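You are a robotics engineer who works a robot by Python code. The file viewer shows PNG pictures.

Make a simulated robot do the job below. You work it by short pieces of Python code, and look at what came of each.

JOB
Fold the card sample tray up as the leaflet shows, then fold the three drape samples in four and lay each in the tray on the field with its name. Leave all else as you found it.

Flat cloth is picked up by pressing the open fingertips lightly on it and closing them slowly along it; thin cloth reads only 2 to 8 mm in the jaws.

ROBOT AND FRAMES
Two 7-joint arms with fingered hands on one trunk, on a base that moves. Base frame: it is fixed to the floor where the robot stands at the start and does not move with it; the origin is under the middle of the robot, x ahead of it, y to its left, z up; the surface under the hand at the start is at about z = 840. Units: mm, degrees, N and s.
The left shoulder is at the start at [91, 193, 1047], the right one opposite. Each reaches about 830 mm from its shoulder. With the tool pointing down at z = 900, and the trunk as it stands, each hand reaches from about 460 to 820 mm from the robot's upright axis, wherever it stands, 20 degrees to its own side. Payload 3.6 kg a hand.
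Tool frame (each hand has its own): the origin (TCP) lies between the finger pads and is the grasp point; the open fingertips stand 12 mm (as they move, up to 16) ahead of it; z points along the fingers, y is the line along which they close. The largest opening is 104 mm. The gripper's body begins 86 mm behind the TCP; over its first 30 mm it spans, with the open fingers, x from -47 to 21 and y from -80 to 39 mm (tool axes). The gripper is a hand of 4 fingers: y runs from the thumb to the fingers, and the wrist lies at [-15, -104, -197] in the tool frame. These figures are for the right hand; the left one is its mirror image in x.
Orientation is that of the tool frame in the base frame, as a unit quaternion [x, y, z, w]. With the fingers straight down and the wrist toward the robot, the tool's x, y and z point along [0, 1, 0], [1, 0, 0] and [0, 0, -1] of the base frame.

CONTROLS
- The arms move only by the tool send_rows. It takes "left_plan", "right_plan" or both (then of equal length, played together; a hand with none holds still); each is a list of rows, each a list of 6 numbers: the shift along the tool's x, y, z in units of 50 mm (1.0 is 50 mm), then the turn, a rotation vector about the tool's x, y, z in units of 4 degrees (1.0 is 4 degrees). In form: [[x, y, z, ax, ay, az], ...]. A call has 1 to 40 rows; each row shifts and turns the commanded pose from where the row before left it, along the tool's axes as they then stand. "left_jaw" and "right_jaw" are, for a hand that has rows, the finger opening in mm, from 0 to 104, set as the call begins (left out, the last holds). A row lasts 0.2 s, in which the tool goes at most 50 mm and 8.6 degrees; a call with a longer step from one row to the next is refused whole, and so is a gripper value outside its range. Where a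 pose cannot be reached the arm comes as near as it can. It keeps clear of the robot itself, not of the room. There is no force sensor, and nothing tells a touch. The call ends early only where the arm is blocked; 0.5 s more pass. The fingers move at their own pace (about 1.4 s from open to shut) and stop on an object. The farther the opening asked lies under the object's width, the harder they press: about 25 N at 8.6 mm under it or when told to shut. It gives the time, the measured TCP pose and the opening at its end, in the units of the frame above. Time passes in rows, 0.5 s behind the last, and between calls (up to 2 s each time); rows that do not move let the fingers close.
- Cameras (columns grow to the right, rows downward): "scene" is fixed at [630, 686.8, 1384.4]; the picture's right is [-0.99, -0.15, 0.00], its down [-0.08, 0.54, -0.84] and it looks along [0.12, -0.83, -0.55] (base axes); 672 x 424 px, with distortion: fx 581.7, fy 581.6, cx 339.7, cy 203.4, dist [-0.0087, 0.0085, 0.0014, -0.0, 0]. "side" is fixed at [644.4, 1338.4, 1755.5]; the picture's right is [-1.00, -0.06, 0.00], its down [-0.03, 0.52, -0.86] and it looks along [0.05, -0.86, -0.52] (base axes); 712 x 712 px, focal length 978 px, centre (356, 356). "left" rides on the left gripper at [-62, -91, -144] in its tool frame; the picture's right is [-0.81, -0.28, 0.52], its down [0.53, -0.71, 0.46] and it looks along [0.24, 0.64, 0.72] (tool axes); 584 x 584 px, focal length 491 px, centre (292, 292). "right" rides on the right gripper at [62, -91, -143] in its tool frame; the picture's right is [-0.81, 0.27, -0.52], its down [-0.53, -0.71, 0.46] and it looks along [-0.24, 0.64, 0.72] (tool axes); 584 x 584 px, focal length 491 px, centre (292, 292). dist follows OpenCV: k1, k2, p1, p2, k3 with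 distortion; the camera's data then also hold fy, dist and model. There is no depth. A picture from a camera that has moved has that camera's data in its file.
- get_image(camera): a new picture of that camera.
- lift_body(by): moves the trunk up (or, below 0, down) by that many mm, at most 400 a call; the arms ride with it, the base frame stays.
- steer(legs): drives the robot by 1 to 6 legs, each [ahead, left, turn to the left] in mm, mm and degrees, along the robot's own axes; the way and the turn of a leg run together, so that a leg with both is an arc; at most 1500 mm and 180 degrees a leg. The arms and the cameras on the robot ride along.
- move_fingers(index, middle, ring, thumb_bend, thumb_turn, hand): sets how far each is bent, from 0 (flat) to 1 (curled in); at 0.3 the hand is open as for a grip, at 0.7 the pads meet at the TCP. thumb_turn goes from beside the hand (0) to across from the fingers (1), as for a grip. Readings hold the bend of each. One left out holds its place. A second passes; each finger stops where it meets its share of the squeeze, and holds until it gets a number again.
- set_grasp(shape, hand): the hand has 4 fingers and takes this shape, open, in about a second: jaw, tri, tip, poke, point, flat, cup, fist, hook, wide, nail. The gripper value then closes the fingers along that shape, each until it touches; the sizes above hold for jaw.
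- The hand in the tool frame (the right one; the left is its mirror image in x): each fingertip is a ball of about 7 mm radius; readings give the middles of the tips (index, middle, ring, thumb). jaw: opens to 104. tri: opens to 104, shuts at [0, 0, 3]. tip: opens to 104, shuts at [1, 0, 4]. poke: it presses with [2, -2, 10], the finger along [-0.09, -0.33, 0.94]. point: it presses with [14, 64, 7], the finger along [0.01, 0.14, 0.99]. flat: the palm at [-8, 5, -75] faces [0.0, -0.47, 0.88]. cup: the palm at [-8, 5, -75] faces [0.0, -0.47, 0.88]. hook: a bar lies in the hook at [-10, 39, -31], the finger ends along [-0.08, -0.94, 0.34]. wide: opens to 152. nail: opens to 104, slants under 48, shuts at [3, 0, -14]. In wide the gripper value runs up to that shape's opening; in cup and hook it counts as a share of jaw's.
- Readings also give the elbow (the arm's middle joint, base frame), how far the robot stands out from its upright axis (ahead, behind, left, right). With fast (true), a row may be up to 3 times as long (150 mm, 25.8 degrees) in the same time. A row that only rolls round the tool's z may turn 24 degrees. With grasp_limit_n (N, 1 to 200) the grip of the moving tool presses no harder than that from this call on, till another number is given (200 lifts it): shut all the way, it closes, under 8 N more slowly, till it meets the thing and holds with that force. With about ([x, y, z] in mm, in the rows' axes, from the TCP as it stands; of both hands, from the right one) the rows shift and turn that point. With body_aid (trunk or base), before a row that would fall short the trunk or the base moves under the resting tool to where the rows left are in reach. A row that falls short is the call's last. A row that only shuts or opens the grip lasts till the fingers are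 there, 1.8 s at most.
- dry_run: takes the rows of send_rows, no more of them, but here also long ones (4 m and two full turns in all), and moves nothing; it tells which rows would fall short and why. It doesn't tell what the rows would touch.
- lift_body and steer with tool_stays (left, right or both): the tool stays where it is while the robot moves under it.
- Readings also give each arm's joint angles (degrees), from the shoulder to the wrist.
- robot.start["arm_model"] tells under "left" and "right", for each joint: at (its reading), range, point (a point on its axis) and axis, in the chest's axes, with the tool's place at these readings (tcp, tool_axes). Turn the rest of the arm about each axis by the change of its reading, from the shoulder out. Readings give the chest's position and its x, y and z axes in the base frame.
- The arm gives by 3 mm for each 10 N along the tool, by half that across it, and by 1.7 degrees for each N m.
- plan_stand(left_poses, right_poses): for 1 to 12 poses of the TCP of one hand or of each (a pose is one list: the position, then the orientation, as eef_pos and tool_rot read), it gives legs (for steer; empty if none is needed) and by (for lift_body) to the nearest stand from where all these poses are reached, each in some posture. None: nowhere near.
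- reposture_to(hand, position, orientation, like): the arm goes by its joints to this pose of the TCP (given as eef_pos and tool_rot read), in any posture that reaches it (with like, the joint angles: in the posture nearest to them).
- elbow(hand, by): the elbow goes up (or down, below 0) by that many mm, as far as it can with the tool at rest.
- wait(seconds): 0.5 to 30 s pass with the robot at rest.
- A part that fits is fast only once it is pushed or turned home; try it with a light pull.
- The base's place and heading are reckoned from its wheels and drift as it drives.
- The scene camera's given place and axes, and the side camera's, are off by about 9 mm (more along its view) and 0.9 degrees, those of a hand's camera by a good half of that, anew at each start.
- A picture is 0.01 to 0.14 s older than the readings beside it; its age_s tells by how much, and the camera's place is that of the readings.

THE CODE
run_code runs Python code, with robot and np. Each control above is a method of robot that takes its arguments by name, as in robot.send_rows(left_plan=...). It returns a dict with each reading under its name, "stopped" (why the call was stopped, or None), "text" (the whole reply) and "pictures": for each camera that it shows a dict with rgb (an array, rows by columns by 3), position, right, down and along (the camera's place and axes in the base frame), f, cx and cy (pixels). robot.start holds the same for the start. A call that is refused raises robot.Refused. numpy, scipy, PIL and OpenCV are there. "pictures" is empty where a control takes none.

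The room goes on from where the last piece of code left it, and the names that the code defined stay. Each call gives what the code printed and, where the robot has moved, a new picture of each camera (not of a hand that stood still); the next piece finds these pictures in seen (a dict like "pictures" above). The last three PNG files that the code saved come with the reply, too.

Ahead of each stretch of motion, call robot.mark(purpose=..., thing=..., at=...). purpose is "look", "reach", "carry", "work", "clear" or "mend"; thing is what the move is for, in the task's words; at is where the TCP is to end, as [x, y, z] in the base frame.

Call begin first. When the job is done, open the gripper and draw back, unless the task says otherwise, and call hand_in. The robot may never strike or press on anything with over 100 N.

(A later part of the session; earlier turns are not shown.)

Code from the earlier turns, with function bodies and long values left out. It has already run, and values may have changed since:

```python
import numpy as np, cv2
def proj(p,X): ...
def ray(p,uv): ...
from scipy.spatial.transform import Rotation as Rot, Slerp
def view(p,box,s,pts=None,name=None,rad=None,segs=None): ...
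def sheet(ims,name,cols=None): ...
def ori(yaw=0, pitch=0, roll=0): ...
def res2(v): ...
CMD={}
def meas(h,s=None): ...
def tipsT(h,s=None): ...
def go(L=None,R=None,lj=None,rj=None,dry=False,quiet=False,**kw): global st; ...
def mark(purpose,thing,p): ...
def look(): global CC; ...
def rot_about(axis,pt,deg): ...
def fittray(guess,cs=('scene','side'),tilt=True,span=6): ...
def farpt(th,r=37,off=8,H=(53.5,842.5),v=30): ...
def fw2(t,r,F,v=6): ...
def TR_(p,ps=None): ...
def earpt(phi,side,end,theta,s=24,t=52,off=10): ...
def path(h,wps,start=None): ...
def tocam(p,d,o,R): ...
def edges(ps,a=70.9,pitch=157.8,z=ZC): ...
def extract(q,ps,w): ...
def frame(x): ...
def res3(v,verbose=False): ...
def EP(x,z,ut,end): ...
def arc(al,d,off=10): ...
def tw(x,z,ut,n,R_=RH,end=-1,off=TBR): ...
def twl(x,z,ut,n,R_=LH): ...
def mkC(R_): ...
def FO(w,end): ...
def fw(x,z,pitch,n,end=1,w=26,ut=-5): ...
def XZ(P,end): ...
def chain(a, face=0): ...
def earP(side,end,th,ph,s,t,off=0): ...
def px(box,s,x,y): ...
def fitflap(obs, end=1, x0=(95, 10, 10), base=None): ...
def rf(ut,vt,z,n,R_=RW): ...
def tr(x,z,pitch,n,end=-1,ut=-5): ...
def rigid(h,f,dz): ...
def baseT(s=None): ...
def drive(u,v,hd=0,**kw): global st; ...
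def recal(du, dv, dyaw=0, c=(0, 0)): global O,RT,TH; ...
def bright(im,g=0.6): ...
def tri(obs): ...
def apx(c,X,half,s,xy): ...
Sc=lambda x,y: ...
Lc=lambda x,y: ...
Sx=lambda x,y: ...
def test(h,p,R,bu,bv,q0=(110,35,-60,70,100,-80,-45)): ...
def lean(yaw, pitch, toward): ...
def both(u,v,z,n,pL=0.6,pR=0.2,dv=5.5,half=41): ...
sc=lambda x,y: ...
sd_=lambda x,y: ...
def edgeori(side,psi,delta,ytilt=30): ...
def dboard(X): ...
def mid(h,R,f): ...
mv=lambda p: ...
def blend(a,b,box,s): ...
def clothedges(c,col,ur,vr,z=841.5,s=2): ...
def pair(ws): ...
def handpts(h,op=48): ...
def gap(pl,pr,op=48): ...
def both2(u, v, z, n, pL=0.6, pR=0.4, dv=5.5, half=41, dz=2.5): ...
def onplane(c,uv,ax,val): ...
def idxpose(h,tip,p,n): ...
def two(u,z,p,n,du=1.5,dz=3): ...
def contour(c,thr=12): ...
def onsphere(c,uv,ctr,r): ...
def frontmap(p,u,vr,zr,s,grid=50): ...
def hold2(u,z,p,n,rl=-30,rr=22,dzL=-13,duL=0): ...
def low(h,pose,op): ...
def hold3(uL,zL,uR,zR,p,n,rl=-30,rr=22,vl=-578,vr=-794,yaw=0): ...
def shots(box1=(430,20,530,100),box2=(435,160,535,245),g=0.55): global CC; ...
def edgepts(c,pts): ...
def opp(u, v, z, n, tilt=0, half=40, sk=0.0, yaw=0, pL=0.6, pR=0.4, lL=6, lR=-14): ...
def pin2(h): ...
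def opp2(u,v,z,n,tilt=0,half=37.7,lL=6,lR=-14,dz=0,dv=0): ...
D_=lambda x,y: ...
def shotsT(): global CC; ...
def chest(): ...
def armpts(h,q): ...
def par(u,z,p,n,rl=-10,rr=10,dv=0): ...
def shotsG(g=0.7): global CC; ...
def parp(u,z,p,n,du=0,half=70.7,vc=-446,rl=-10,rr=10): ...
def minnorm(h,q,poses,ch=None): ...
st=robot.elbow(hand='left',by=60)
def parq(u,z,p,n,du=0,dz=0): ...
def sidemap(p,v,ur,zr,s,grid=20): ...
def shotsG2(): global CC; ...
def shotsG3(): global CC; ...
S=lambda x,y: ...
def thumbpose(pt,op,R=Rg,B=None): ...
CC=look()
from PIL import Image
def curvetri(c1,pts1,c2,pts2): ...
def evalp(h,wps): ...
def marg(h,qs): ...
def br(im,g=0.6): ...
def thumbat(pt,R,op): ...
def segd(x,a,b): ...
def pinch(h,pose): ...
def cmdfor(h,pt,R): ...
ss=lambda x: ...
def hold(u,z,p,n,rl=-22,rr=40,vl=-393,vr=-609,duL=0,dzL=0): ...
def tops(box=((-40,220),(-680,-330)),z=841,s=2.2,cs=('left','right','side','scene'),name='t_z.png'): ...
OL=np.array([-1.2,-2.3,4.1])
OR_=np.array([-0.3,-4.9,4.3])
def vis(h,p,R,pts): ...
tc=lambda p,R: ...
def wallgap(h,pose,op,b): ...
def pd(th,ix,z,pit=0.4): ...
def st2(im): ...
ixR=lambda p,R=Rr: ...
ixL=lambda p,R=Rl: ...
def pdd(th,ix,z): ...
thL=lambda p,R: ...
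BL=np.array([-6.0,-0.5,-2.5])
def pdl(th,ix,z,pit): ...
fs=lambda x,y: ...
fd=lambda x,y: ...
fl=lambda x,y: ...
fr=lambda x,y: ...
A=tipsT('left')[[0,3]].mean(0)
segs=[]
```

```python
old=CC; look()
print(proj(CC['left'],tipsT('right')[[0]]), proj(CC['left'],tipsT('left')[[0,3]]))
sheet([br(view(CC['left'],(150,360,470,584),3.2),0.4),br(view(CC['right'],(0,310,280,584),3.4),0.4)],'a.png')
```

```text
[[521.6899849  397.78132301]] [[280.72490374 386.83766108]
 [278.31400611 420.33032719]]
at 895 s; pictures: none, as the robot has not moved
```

View /workdir/runs/start0/a.png

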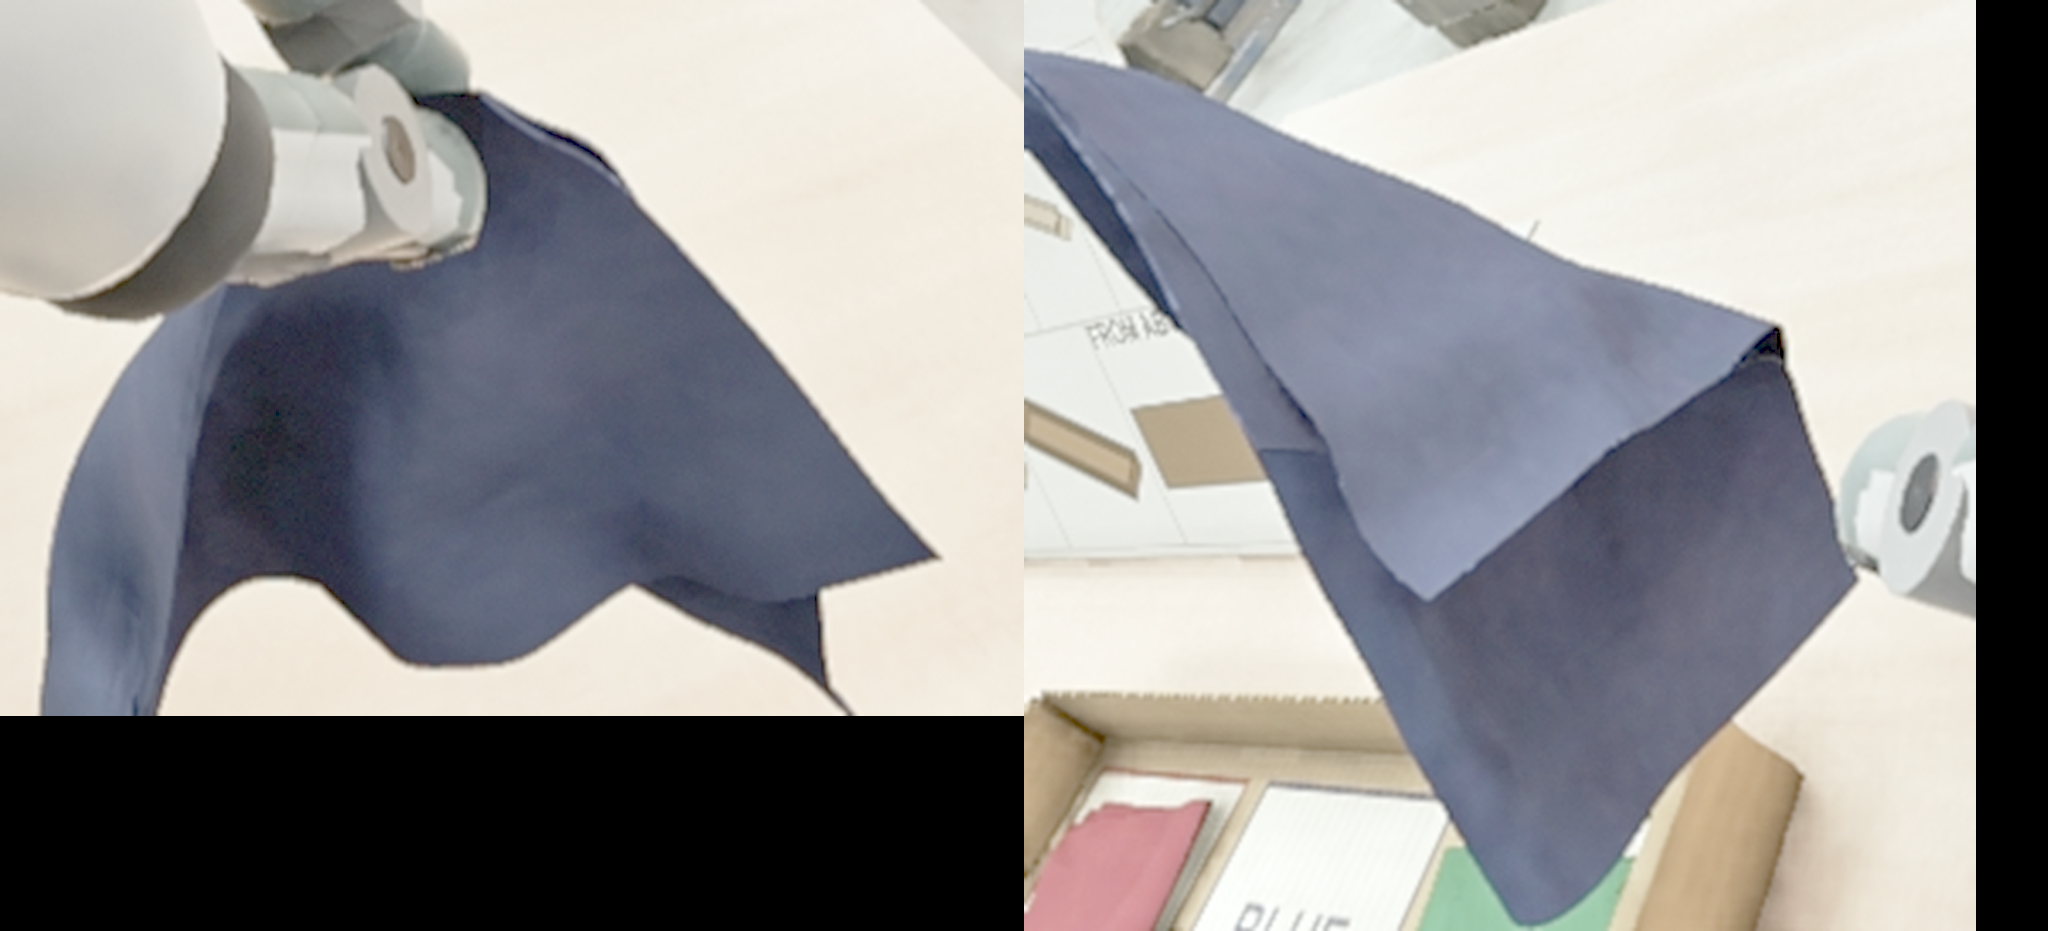

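```python
for a,b in (((941,560),(1262,448)),((882,745),(1428,600))):
    X,e=tri([('left',fl(*a)),('right',fr(*b))]); print(X,e,np.linalg.norm(X-A))
print('edge 4 up'); e4u=curvetri('left',[fl(828,685),fl(818,595)],'right',[fr(1428,600),fr(1365,540),fr(1322,440),fr(1255,350),fr(1170,220)])
print('edge 4 along'); e4a=curvetri('left',[fl(800,665),fl(720,622),fl(638,585)],'right',[fr(1428,600),fr(1520,525),fr(1620,445),fr(1700,390),fr(1775,328)])
print('edge 3 up'); e3u=curvetri('left',[fl(860,462),fl(750,322),fl(630,192)],'right',[fr(1262,448),fr(1222,385),fr(1175,310),fr(1120,200),fr(1040,90)])
print('edge 3 along'); e3a=curvetri('left',[fl(880,577),fl(818,595)],'right',[fr(1262,448),fr(1320,452),fr(1400,450)])
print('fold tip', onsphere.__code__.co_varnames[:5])
```

```text
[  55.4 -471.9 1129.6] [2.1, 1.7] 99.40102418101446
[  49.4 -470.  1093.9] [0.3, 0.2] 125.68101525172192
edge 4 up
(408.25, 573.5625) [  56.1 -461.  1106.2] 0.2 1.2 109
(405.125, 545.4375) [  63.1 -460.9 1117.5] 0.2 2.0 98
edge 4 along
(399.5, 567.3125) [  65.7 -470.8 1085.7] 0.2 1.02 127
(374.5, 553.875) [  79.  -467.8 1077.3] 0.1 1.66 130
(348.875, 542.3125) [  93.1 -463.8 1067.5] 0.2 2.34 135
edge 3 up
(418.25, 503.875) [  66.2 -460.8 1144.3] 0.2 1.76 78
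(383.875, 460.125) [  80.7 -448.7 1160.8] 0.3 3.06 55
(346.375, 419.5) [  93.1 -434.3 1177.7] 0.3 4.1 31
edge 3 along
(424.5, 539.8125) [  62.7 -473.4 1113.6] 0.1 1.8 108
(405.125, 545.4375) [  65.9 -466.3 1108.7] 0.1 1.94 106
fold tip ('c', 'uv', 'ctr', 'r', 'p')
at 895 s; pictures: none, as the robot has not moved
```

```python
nz=lambda v:np.array(v,float)/np.linalg.norm(v)
def frame(z,y):
    z=nz(z); y=np.array(y,float); y=nz(y-(y@z)*z); return np.stack([np.cross(y,z),y,z],1)
C4=np.array([49.4,-470,1093.9]); eu=nz([14,9,23]); ea=nz([30,2,-17]); nrm=nz(np.cross(eu,ea)); print(nrm,eu@ea)
G=C4+13*eu+15*ea; print(G)
BR=np.array([0.8,3.7,2.2])
for z,y in (([0.9,0.3,-0.1],-nrm),([0.8,0.5,-0.25],[0.45,-0.85,0.1]),([0.75,0.45,-0.5],[0.45,-0.85,0.1])):
    Rg=frame(z,y); cg=G-BR-Rg@np.array([-0.4,-1.2,3.5]); pre=cg-45*Rg[:,2]
    wr=[((30,-545,1105),mid('right',Rg,0.6),6),(pre,Rg,5),(cg,Rg,4)]
    evalp('right',wr); print(round(min(gap(CMD['left'],b,30) for b in path('right',wr))), vis('right',pre,Rg,[C4,G]), vis('left',*CMD['left'],[C4,G]))
```

```text
[-0.20317242  0.94745734 -0.247074  ] 0.047930296458434024
[  68.83911282 -465.01028835 1097.04904527]
right q end [ 118.   19.  -77.  137.  -13. -133.  145.] min/max q6 -143 -40 elbow [ -49. -703. 1015.] min elbow z 993.0
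93 [[253, 428], [225, 429]] [[444, 601], [411, 562]]
right q end [ 122.   27.  -67.  142.   16. -122.  154.] min/max q6 -129 -43 elbow [ -62. -749. 1038.] min elbow z 1015.0
92 [[253, 442], [225, 429]] [[444, 601], [411, 562]]
right q end [ 133.   26.  -67.  134.   40. -124.  156.] min/max q6 -130 -48 elbow [ -64. -743. 1095.] min elbow z 1018.0
89 [[260, 447], [225, 429]] [[444, 601], [411, 562]]
at 895 s; pictures: none, as the robot has not moved
```

```python
Rz=lambda a:Rot.from_euler('z',a,degrees=True).as_matrix()
pl0,Rl0=CMD['left']
for ang,d in ((30,(70,0,0)),(45,(60,0,0)),(45,(40,-20,0)),(60,(50,-20,0))):
    pl=pl0+d; Rl=Rz(ang)@Rl0; f=lambda X:A+d+Rz(ang)@(X-A)
    print('---',ang,d,f(C4).round()); evalp('left',[(pl,Rl,10)])
    Rg=Rz(ang)@frame([0.85,0.4,-0.2],[0.35,-0.9,0.15]); cg=f(G)-BR-Rg@np.array([-0.4,-1.2,3.5]); pre=cg-55*Rg[:,2]
    wr=[(pre,Rg,10),(cg,Rg,4)]
    evalp('right',wr); print(round(min(gap((pl,Rl),b,30) for b in path('right',wr))), vis('right',pre,Rg,[f(C4),f(G)]), vis('left',pl,Rl,[f(C4),f(G)]))
```

```text
--- 30 (70, 0, 0) [ 158. -487. 1094.]
left q end [144.  35. -67.  95.  66. -76.  94.] min/max q6 -76 -68 elbow [ -97.  -89. 1146.] min elbow z 1115.0
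right q end [100.  40. -46. 124.  21. -66. 128.] min/max q6 -66 -42 elbow [-116. -814.  956.] min elbow z 956.0
90 [[243, 439], [215, 433]] [[437, 606], [403, 567]]
--- 45 (60, 0, 0) [ 169. -487. 1094.]
left q end [149.  31. -71.  99.  58. -89. 112.] min/max q6 -89 -68 elbow [ -96. -109. 1169.] min elbow z 1117.0
right q end [ 98.  43. -42. 115.  42. -46. 109.] min/max q6 -49 -40 elbow [-128. -829.  955.] min elbow z 955.0
89 [[244, 437], [216, 431]] [[432, 606], [399, 567]]
--- 45 (40, -20, 0) [ 149. -507. 1094.]
left q end [151.  29. -71. 102.  59. -91. 116.] min/max q6 -91 -68 elbow [ -95. -119. 1177.] min elbow z 1117.0
right q end [ 96.  48. -40. 119.  45. -46. 110.] min/max q6 -49 -39 elbow [-148. -850.  957.] min elbow z 957.0
89 [[244, 437], [216, 431]] [[432, 606], [399, 567]]
--- 60 (50, -20, 0) [ 179. -502. 1094.]
left q end [ 154.   21.  -76.   96.   55. -103.  126.] min/max q6 -103 -69 elbow [ -89. -160. 1197.] min elbow z 1119.0
right q end [100.  45. -42. 101.  82. -36.  71.] min/max q6 -50 -36 elbow [-130. -836.  965.] min elbow z 965.0
88 [[245, 435], [217, 429]] [[426, 605], [393, 566]]
at 895 s; pictures: none, as the robot has not moved
```

```python
ang,d=45,np.array([60,0,0.])
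pl=pl0+d; Rl=Rz(ang)@Rl0; f=lambda X:A+d+Rz(ang)@(X-A)
Rg=Rz(ang)@frame([0.85,0.4,-0.2],[0.35,-0.9,0.15]); cg=f(G)-BR-Rg@np.array([-0.4,-1.2,3.5]); pre=cg-62*Rg[:,2]
mark('mend','blue drape sample corner',cg)
def ease(h,p,R,n):
    p0,R0=CMD[h]; s=np.arange(1,n+1)/n; s=s*s*(3-2*s); S=Slerp([0,1],Rot.from_matrix([R0,R]))
    return [(p0+(np.array(p,float)-p0)*k,S(k).as_matrix()) for k in s]
go(L=ease('left',pl,Rl,12),R=ease('right',pre,Rg,12),rj=36)
```

```text
t 898.9 stopped None
left pos [ 160.8 -402.7 1193.6] err [-8.2  1.4 -2. ] rot err [ 0.  -0.6  0.2] open 0.0 q [148.0, 31.6, -70.0, 102.0, 57.4, -89.8, 112.7]
   tips [[168.2, -404.2, 1193.6], [126.1, -368.5, 1227.9], [115.8, -355.2, 1220.8], [156.8, -407.6, 1189.2]] tool [[-3.2, 5.1, 4.6], [8.7, -2.2, -58.9], [25.4, -4.3, -66.0], [1.0, -6.8, 3.5]]
right pos [ 157.3 -528.8 1109.9] err [-0.5  5.5  0.9] rot err [0.1 0.8 0.8] open 35.1 q [96.9, 52.9, -38.3, 117.6, 54.3, -43.2, 104.1]
   tips [[181.9, -532.1, 1112.6], [139.8, -573.0, 1111.4], [134.5, -583.6, 1096.4], [133.8, -518.6, 1105.8]] tool [[0.6, 24.6, 4.2], [-8.2, -3.3, -46.7], [-25.0, -7.0, -55.0], [-0.4, -25.8, 2.9]]
>> left joints allow a turn about the tool's z of: [190.0, -100.0]
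>> right joints allow a turn about the tool's z of: [120.0, -360.0]
at 899 s; pictures: scene, right, left, side
```

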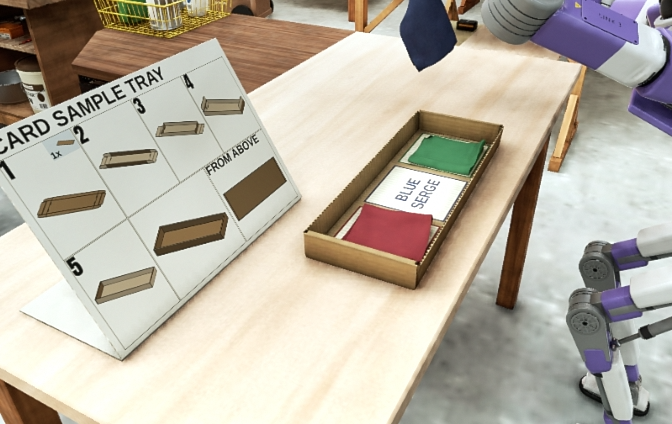

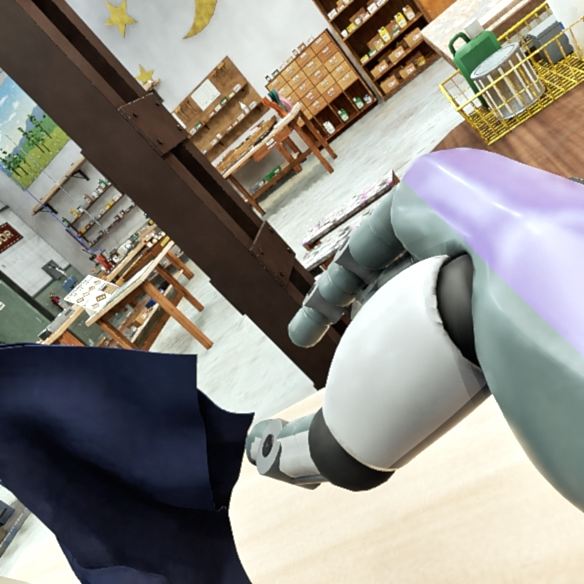

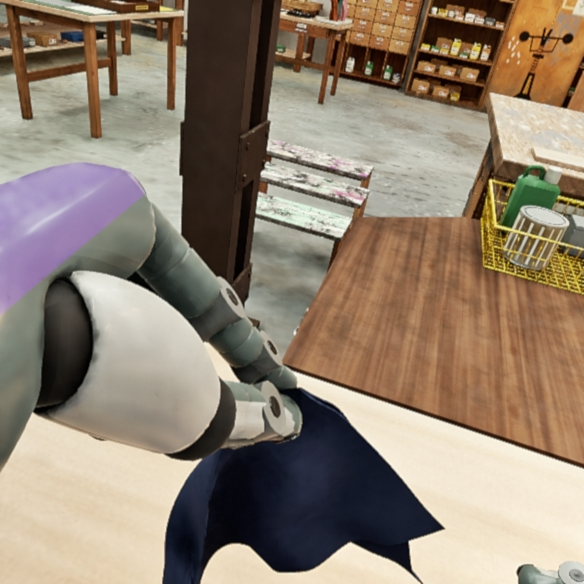

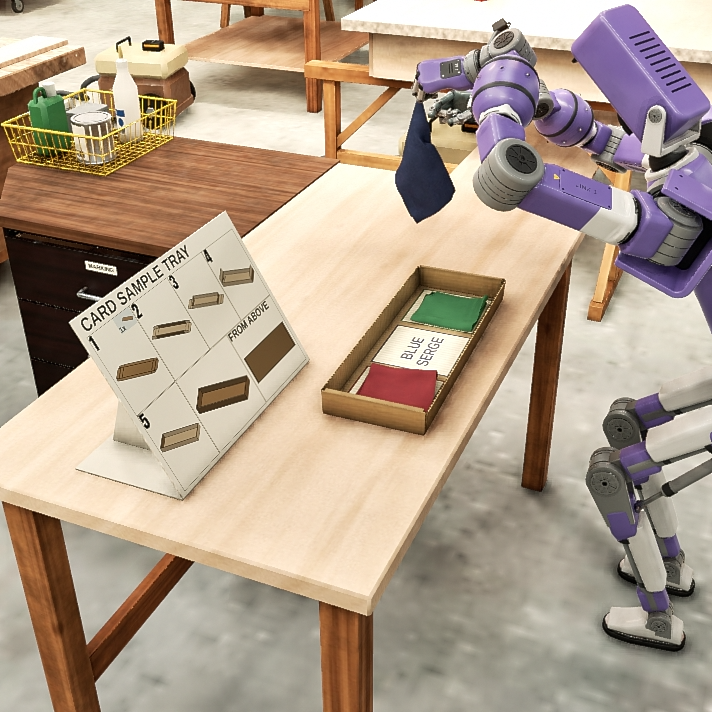

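```python
look(); look()
sheet([br(view(CC['left'],(230,360,584,584),3),0.4),br(view(CC['right'],(60,260,360,560),3.4),0.4)],'b.png')
```

```text
at 899 s; pictures: none, as the robot has not moved
```

View /workdir/runs/start0/b.png

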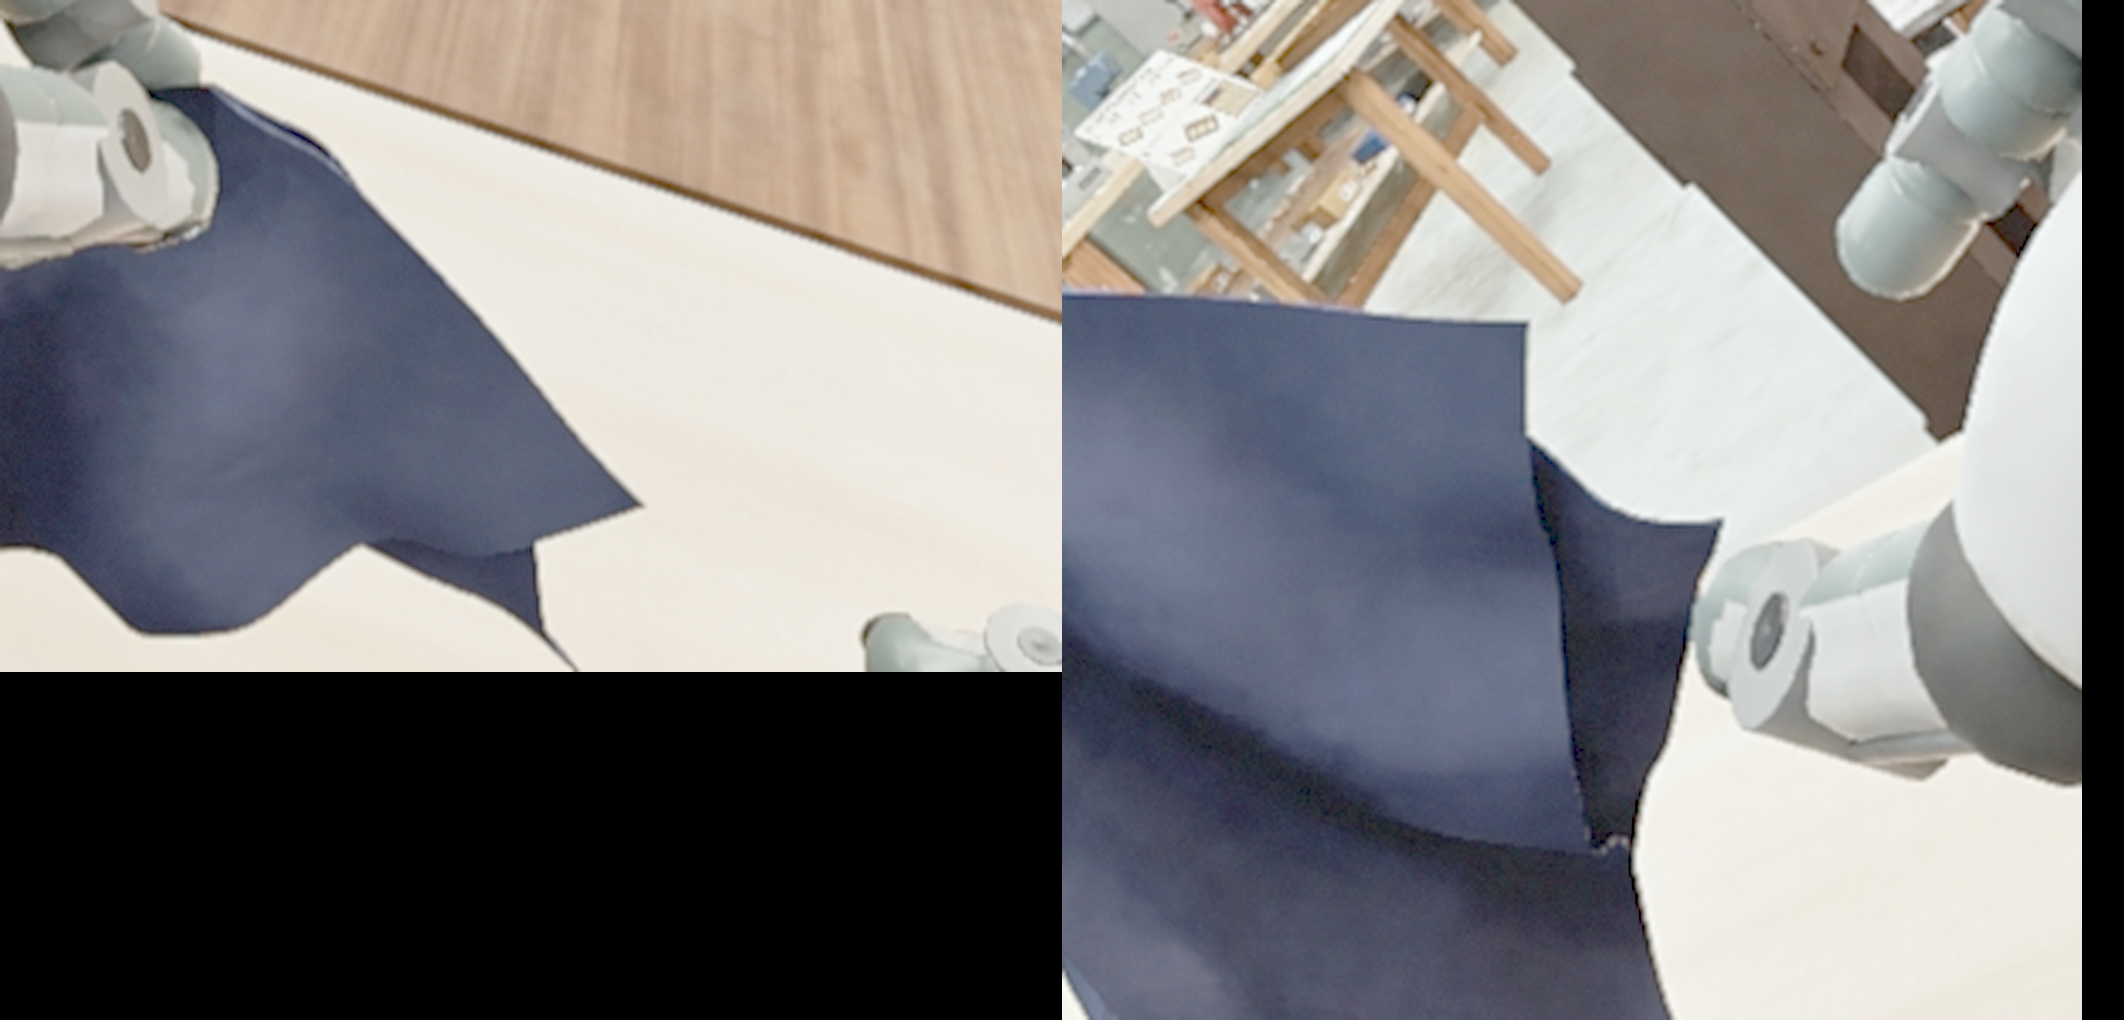

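```python
fl=lambda x,y:(230+x/3-0.5,360+y/3-0.5)
fr=lambda x,y:(60+(x-1062)/3.4-0.5,260+y/3.4-0.5)
A=tipsT('left')[[0,3]].mean(0)
for a,b in (((645,506),(1528,323)),((592,688),(1722,521))):
    X,e=tri([('left',fl(*a)),('right',fr(*b))]); print(X,e,np.linalg.norm(X-A))
print('edge 4 up'); e4u=curvetri('left',[fl(542,628),fl(535,545)],'right',[fr(1722,521),fr(1660,522),fr(1610,505),fr(1530,435),fr(1450,370)])
print('edge 4 along'); e4a=curvetri('left',[fl(500,603),fl(430,575),fl(365,545)],'right',[fr(1722,521),fr(1697,590),fr(1680,680),fr(1650,780),fr(1632,860)])
print('edge 3 along'); e3a=curvetri('left',[fl(590,524),fl(535,543),fl(470,553),fl(400,540)],'right',[fr(1528,323),fr(1526,430),fr(1555,540),fr(1567,700),fr(1592,845)])
print(f(C4),f(G))
```

```text
[ 179.9 -485.1 1130.7] [2.8, 2.8] 101.28644726842555
[ 172.5 -488.8 1095.9] [1.8, 1.9] 126.85735863686831
edge 4 up
(410.16666666666663, 568.8333333333334) [ 171.7 -478.1 1108.7] 0.1 2.2 110
(407.83333333333337, 541.1666666666666) [ 176.4 -473.4 1120. ] 0.2 3.14 99
edge 4 along
(396.16666666666663, 560.5) [ 186.8 -476.1 1086.7] 0.2 -0.02 128
(372.83333333333337, 551.1666666666666) [ 191.6 -465.3 1079.6] 0.2 0.5 130
(351.1666666666667, 541.1666666666666) [ 197.2 -454.4 1072.3] 0.2 0.94 133
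edge 3 along
(426.16666666666663, 534.1666666666666) [ 179.  -479.7 1125.5] 0.2 0.38 100
(407.83333333333337, 540.5) [ 177.4 -473.6 1119.2] 0.3 0.94 100
(386.16666666666663, 543.8333333333334) [ 178.3 -466.2 1109.8] 0.3 1.52 103
(362.83333333333337, 539.5) [ 182.5 -456.8 1100. ] 0.2 1.98 107
[ 187.85888917 -531.22575457 1093.9       ] [ 198.07615872 -513.95196713 1097.04904527]
at 899 s; pictures: none, as the robot has not moved
```

```python
G=np.array([181,-472,1098.]); m=tipsT('right')[[0,3]].mean(0); p0,R0=CMD['right']
go(R=[(p0+(G-m),None,4)],rj=26)
look()
sheet([br(view(CC['left'],(330,430,584,584),4),0.4),br(view(CC['right'],(180,270,420,510),4.2),0.4)],'b.png')
```

```text
t 900.8 stopped None
right pos [ 180.  -473.1 1101. ] err [-0.9  7.9  3.1] rot err [0.2 0.3 0.7] open 24.4 q [99.2, 42.2, -42.5, 113.6, 43.9, -46.0, 108.0]
   tips [[201.1, -475.2, 1102.6], [162.5, -517.3, 1102.3], [157.3, -527.8, 1087.2], [161.3, -464.5, 1097.3]] tool [[-0.1, 20.7, 4.5], [-8.2, -3.3, -46.7], [-25.0, -7.0, -55.0], [-0.5, -20.8, 2.8]]
>> right joints allow a turn about the tool's z of: [120.0, -360.0]
at 901 s; pictures: scene, right, side
```

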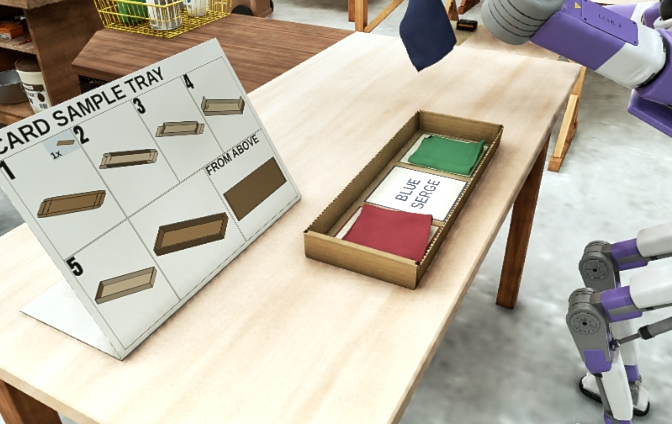

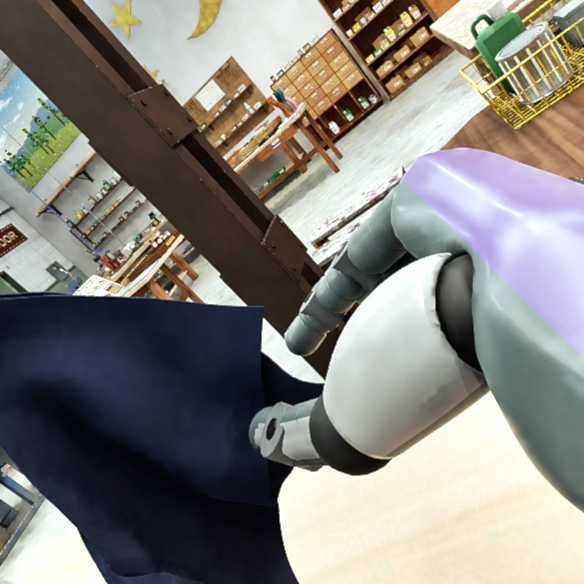

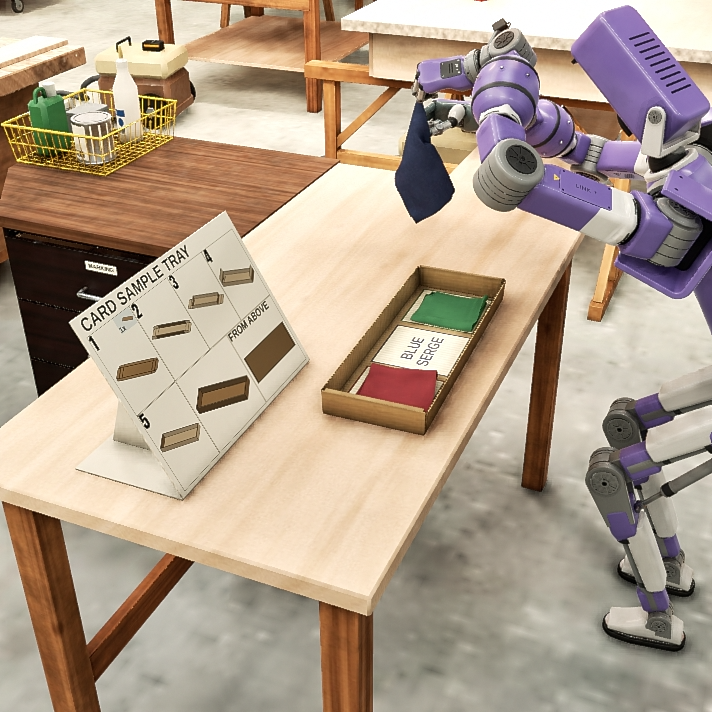

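```python
p0,R0=CMD['right']
go(R=[(p0+[0,-2,-2],None,2),(None,None,6)],rj=0,grasp_limit_n=5)
look()
sheet([br(view(CC['left'],(330,430,584,584),4),0.4),br(view(CC['right'],(180,270,420,510),4.2),0.4)],'b.png')
```

```text
t 902.9 stopped None
right pos [ 180.9 -475.7 1098.8] err [-0.   7.3  2.9] rot err [0.2 0.3 0.7] open 0.2 q [98.7, 42.7, -42.3, 113.8, 44.0, -45.6, 107.8]
   tips [[187.1, -473.3, 1100.1], [161.9, -523.4, 1099.4], [157.2, -533.5, 1086.1], [174.8, -469.8, 1095.8]] tool [[1.5, 5.4, 3.9], [-9.6, -3.7, -50.3], [-24.6, -6.8, -58.4], [-1.2, -7.9, 4.1]]
>> right joints allow a turn about the tool's z of: [120.0, -360.0]
at 904 s; pictures: scene, right, side
```

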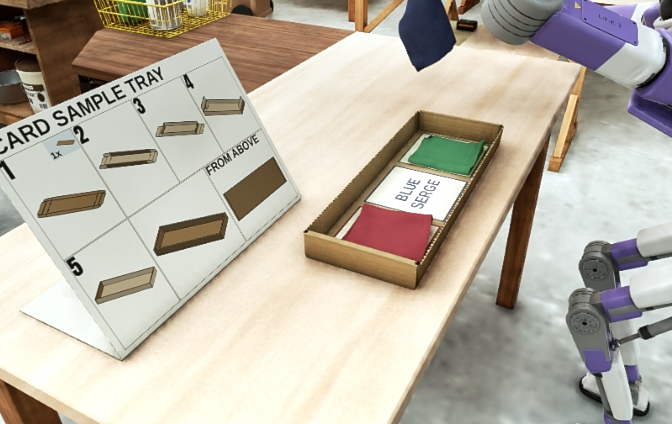

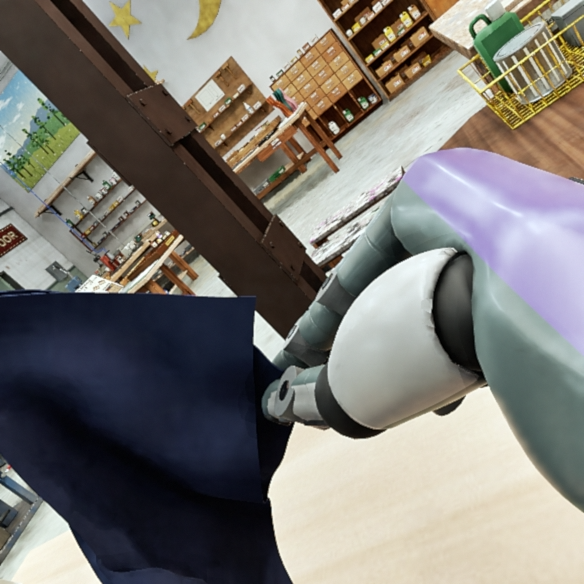

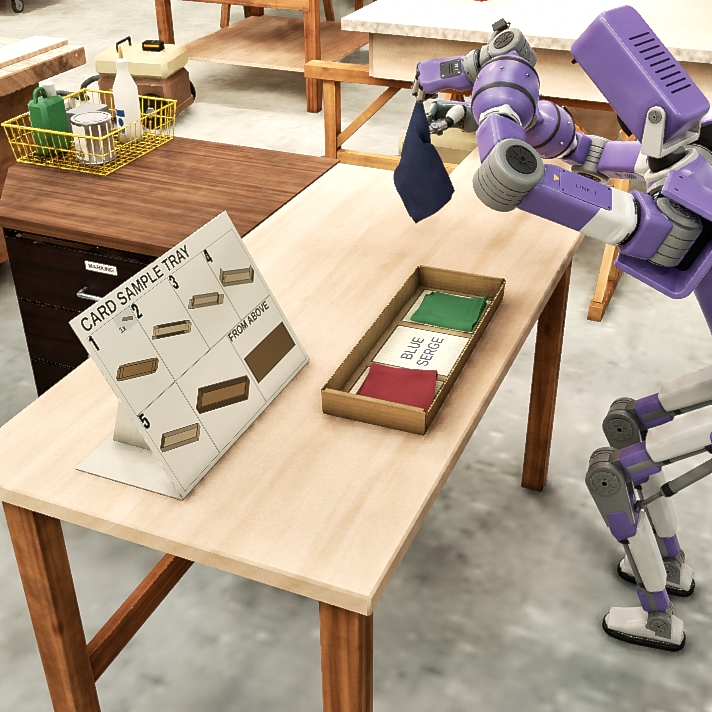

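View /workdir/runs/start0/b.png

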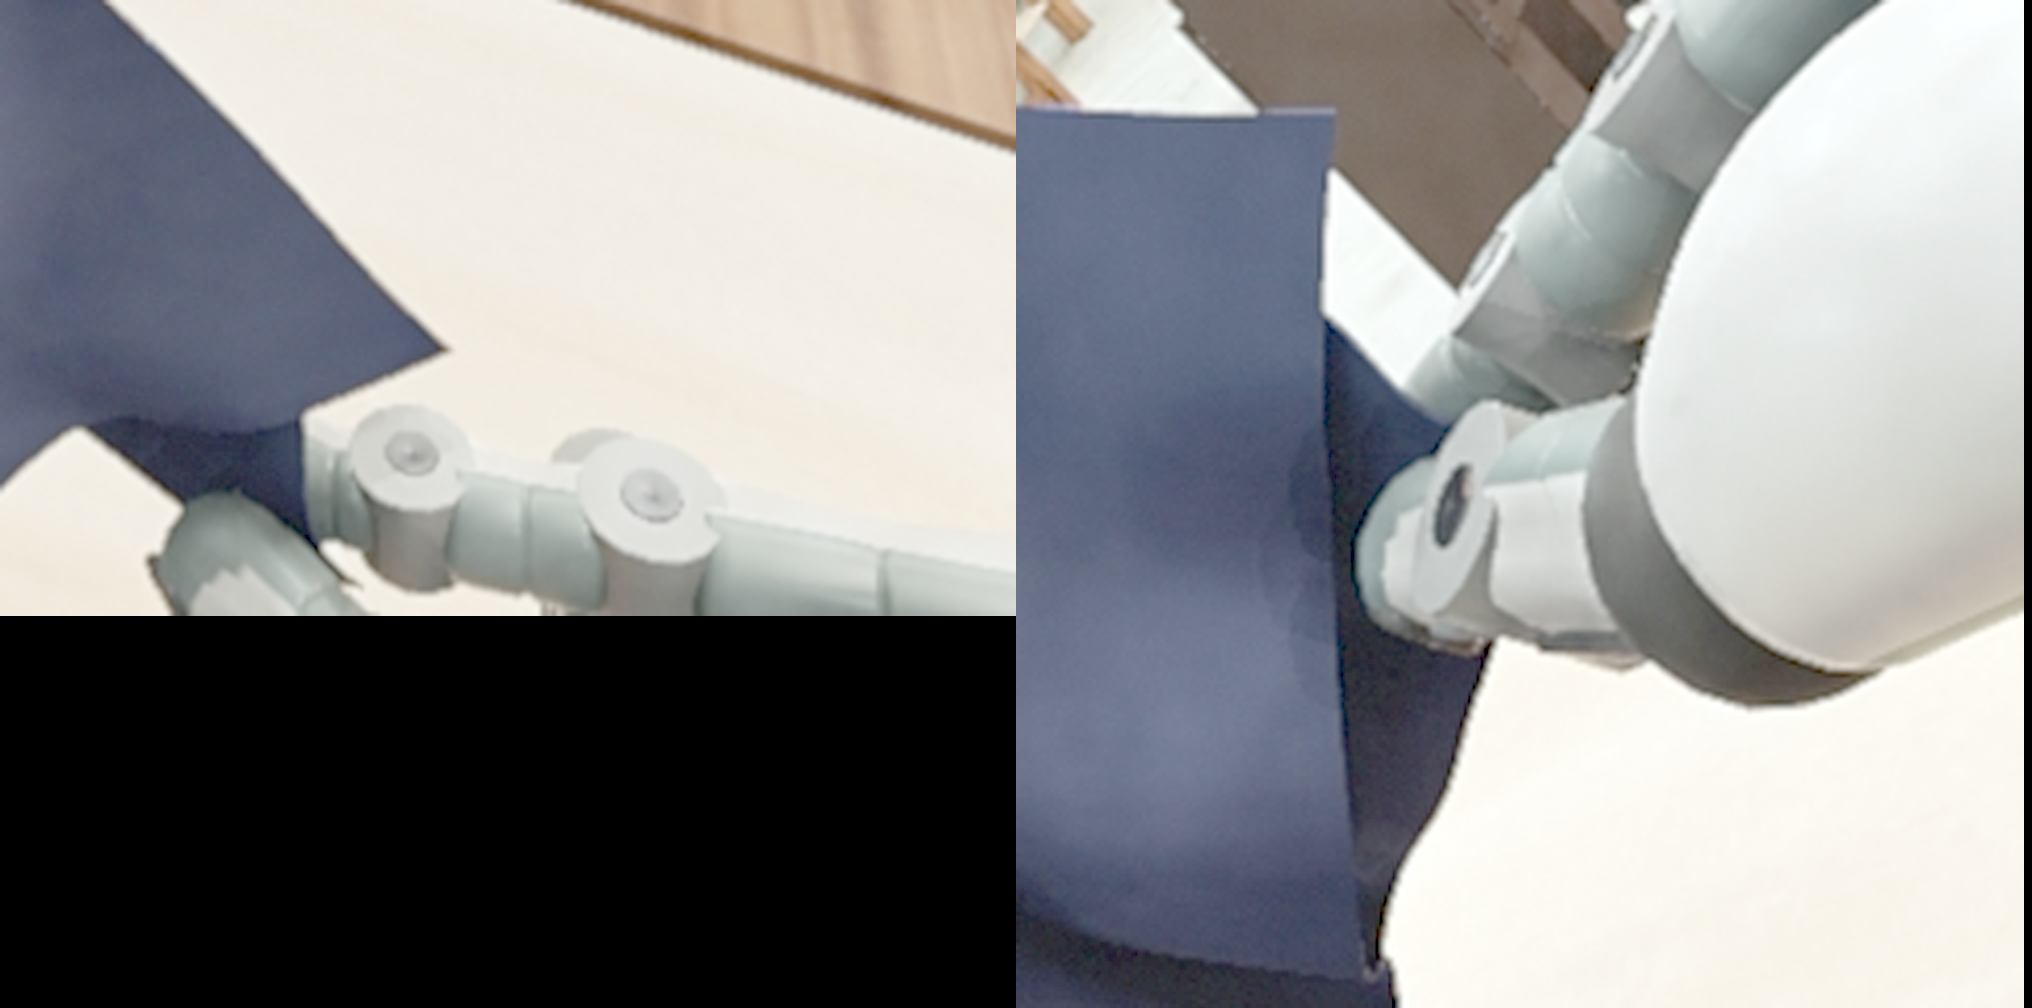

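```python
def pin(h): return tipsT(h)[[0,3]].mean(0)
def upd(h):
    global BL,BR,OL,OR_
    b=meas(h)[0]-CMD[h][0]; o=np.array(st[h+'_fingertips'])[[0,3]].mean(0)
    if h=='left': BL,OL=b,o
    else: BR,OR_=b,o
upd('left');upd('right'); print(BL,OL,BR,OR_)
RRh=ori(-20,-20,35); RLh=ori(10,-10,-65)
wl=[(cmdfor('left',(150,-412,1180),mid('left',RLh,0.5)),mid('left',RLh,0.5),5),(cmdfor('left',(140,-425,1160),RLh),RLh,5)]
wr=[(cmdfor('right',(178,-500,1150),mid('right',RRh,0.5)),mid('right',RRh,0.5),5),(cmdfor('right',(175,-500,1218),RRh),RRh,5)]
PL=path('left',wl);PR=path('right',wr)
print([round(np.linalg.norm(pinch('left',a)-pinch('right',b))) for a,b in zip(PL,PR)])
print([round(gap(a,b,10)) for a,b in zip(PL,PR)])
evalp('left',wl);evalp('right',wr)
RL2=ori(20,0,-90); w2=wl+[((95,-365,1080),mid('left',RL2,0.8),5),((85,-370,1005),RL2,5)]
evalp('left',w2); print(vis('left',*w2[-1][:2],[(150,-470,990),(175,-500,1100),(175,-500,900)]),vis('right',*PR[-1],[(150,-470,990),(175,-500,1100),(175,-500,900)]))
r=go(L=PL,R=PR,dry=True)
```

```text
[-8.14989336  1.42298865 -2.11440805] [-1.1  -0.85  4.05] [-0.04056641  7.31457457  2.93775547] [ 0.15 -1.25  4.  ]
[111, 108, 104, 101, 97, 92, 89, 90, 95, 101]
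[93, 89, 85, 82, 77, 71, 68, 68, 72, 75]
left q end [128.  46. -60. 110.  64. -51. 101.] min/max q6 -86 -51 elbow [-116.  -39. 1069.] min elbow z 1069.0
right q end [141.  32. -55.  96.  56. -88.  81.] min/max q6 -88 -50 elbow [ -90. -778. 1135.] min elbow z 971.0
left q end [ 78.  63. -49. 137.   2. -33. 159.] min/max q6 -86 -33 elbow [-229.   24.  941.] min elbow z 941.0
[[362, 426], [538, 336], [267, 484]] [[196, 762], [258, 586], [251, 769]]
left rows 10 max step [6.  3.5]
right rows 10 max step [15.6  4.5]
every row is in reach
left fingertips at the last pose, as now bent (base frame): [[618.0, -622.0, 1162.0], [619.0, -558.0, 1176.0], [621.0, -545.0, 1164.0], [607.0, -617.0, 1156.0]]
right fingertips at the last pose, as now bent (base frame): [[624.0, -704.0, 1219.0], [580.0, -725.0, 1258.0], [568.0, -737.0, 1254.0], [614.0, -699.0, 1213.0]]
at 904 s; pictures: scene, side
```

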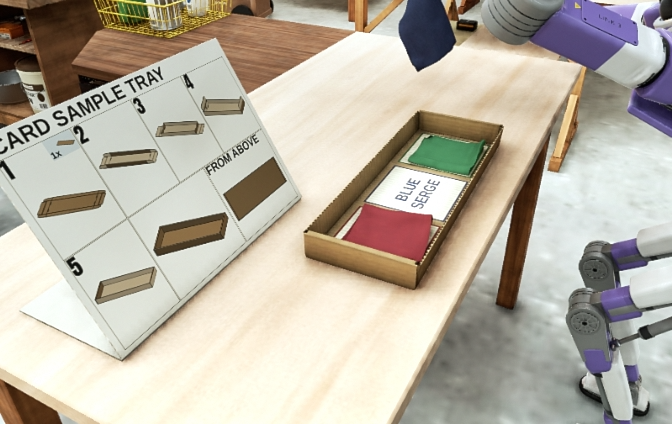

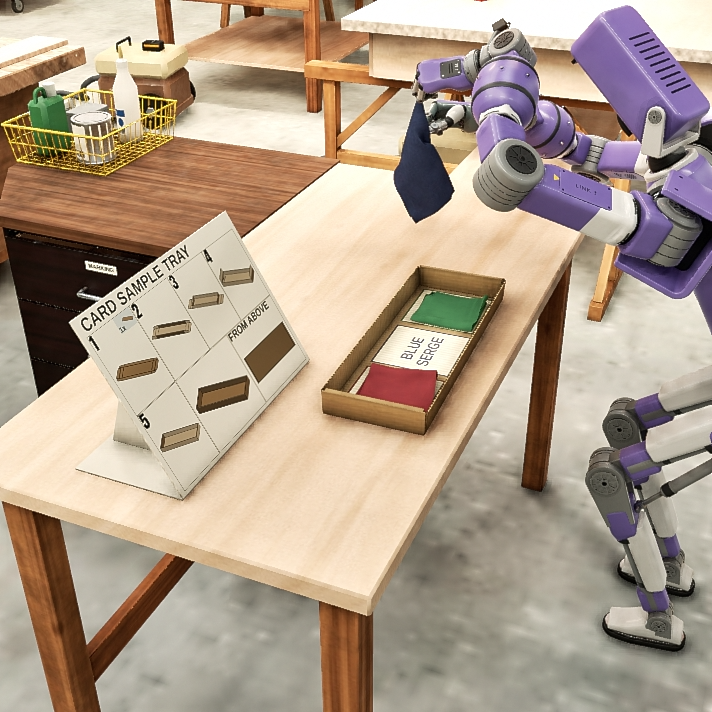

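```python
mark('mend','blue drape sample',PR[-1][0])
go(L=PL,R=PR,grasp_limit_n=6)
look()
sheet([br(Image.fromarray(CC['left']['rgb']),0.5),br(Image.fromarray(CC['right']['rgb']),0.5),br(view(CC['side'],(340,30,540,270),2.43),0.5)],'b.png')
```

```text
t 906.1 stopped None
left pos [ 139.7 -420.5 1159.6] err [-8.4  1.8 -3.4] rot err [ 0.  -0.6 -0.2] open 0.0 q [127.7, 47.6, -60.9, 112.7, 63.5, -50.4, 102.7]
   tips [[144.3, -424.3, 1161.0], [124.8, -365.1, 1175.8], [122.7, -351.8, 1163.5], [133.4, -424.1, 1154.9]] tool [[-2.5, 4.0, 3.8], [8.7, -2.2, -58.9], [25.4, -4.3, -66.0], [2.0, -7.6, 3.7]]
right pos [ 174.5 -503.6 1219.7] err [0.2 6.  1.2] rot err [0.4 0.4 0.9] open 0.2 q [140.3, 31.3, -54.5, 95.2, 56.0, -88.4, 80.2]
   tips [[181.4, -502.7, 1219.1], [144.7, -537.5, 1259.3], [139.5, -553.1, 1255.7], [170.3, -500.9, 1213.9]] tool [[1.0, 5.7, 4.0], [-9.3, -2.8, -59.2], [-24.8, -3.8, -65.9], [-1.3, -6.5, 3.8]]
>> left joints allow a turn about the tool's z of: [40.0, -140.0]
>> right joints allow a turn about the tool's z of: [90.0, -130.0]
at 909 s; pictures: scene, right, left, side, b.png
```

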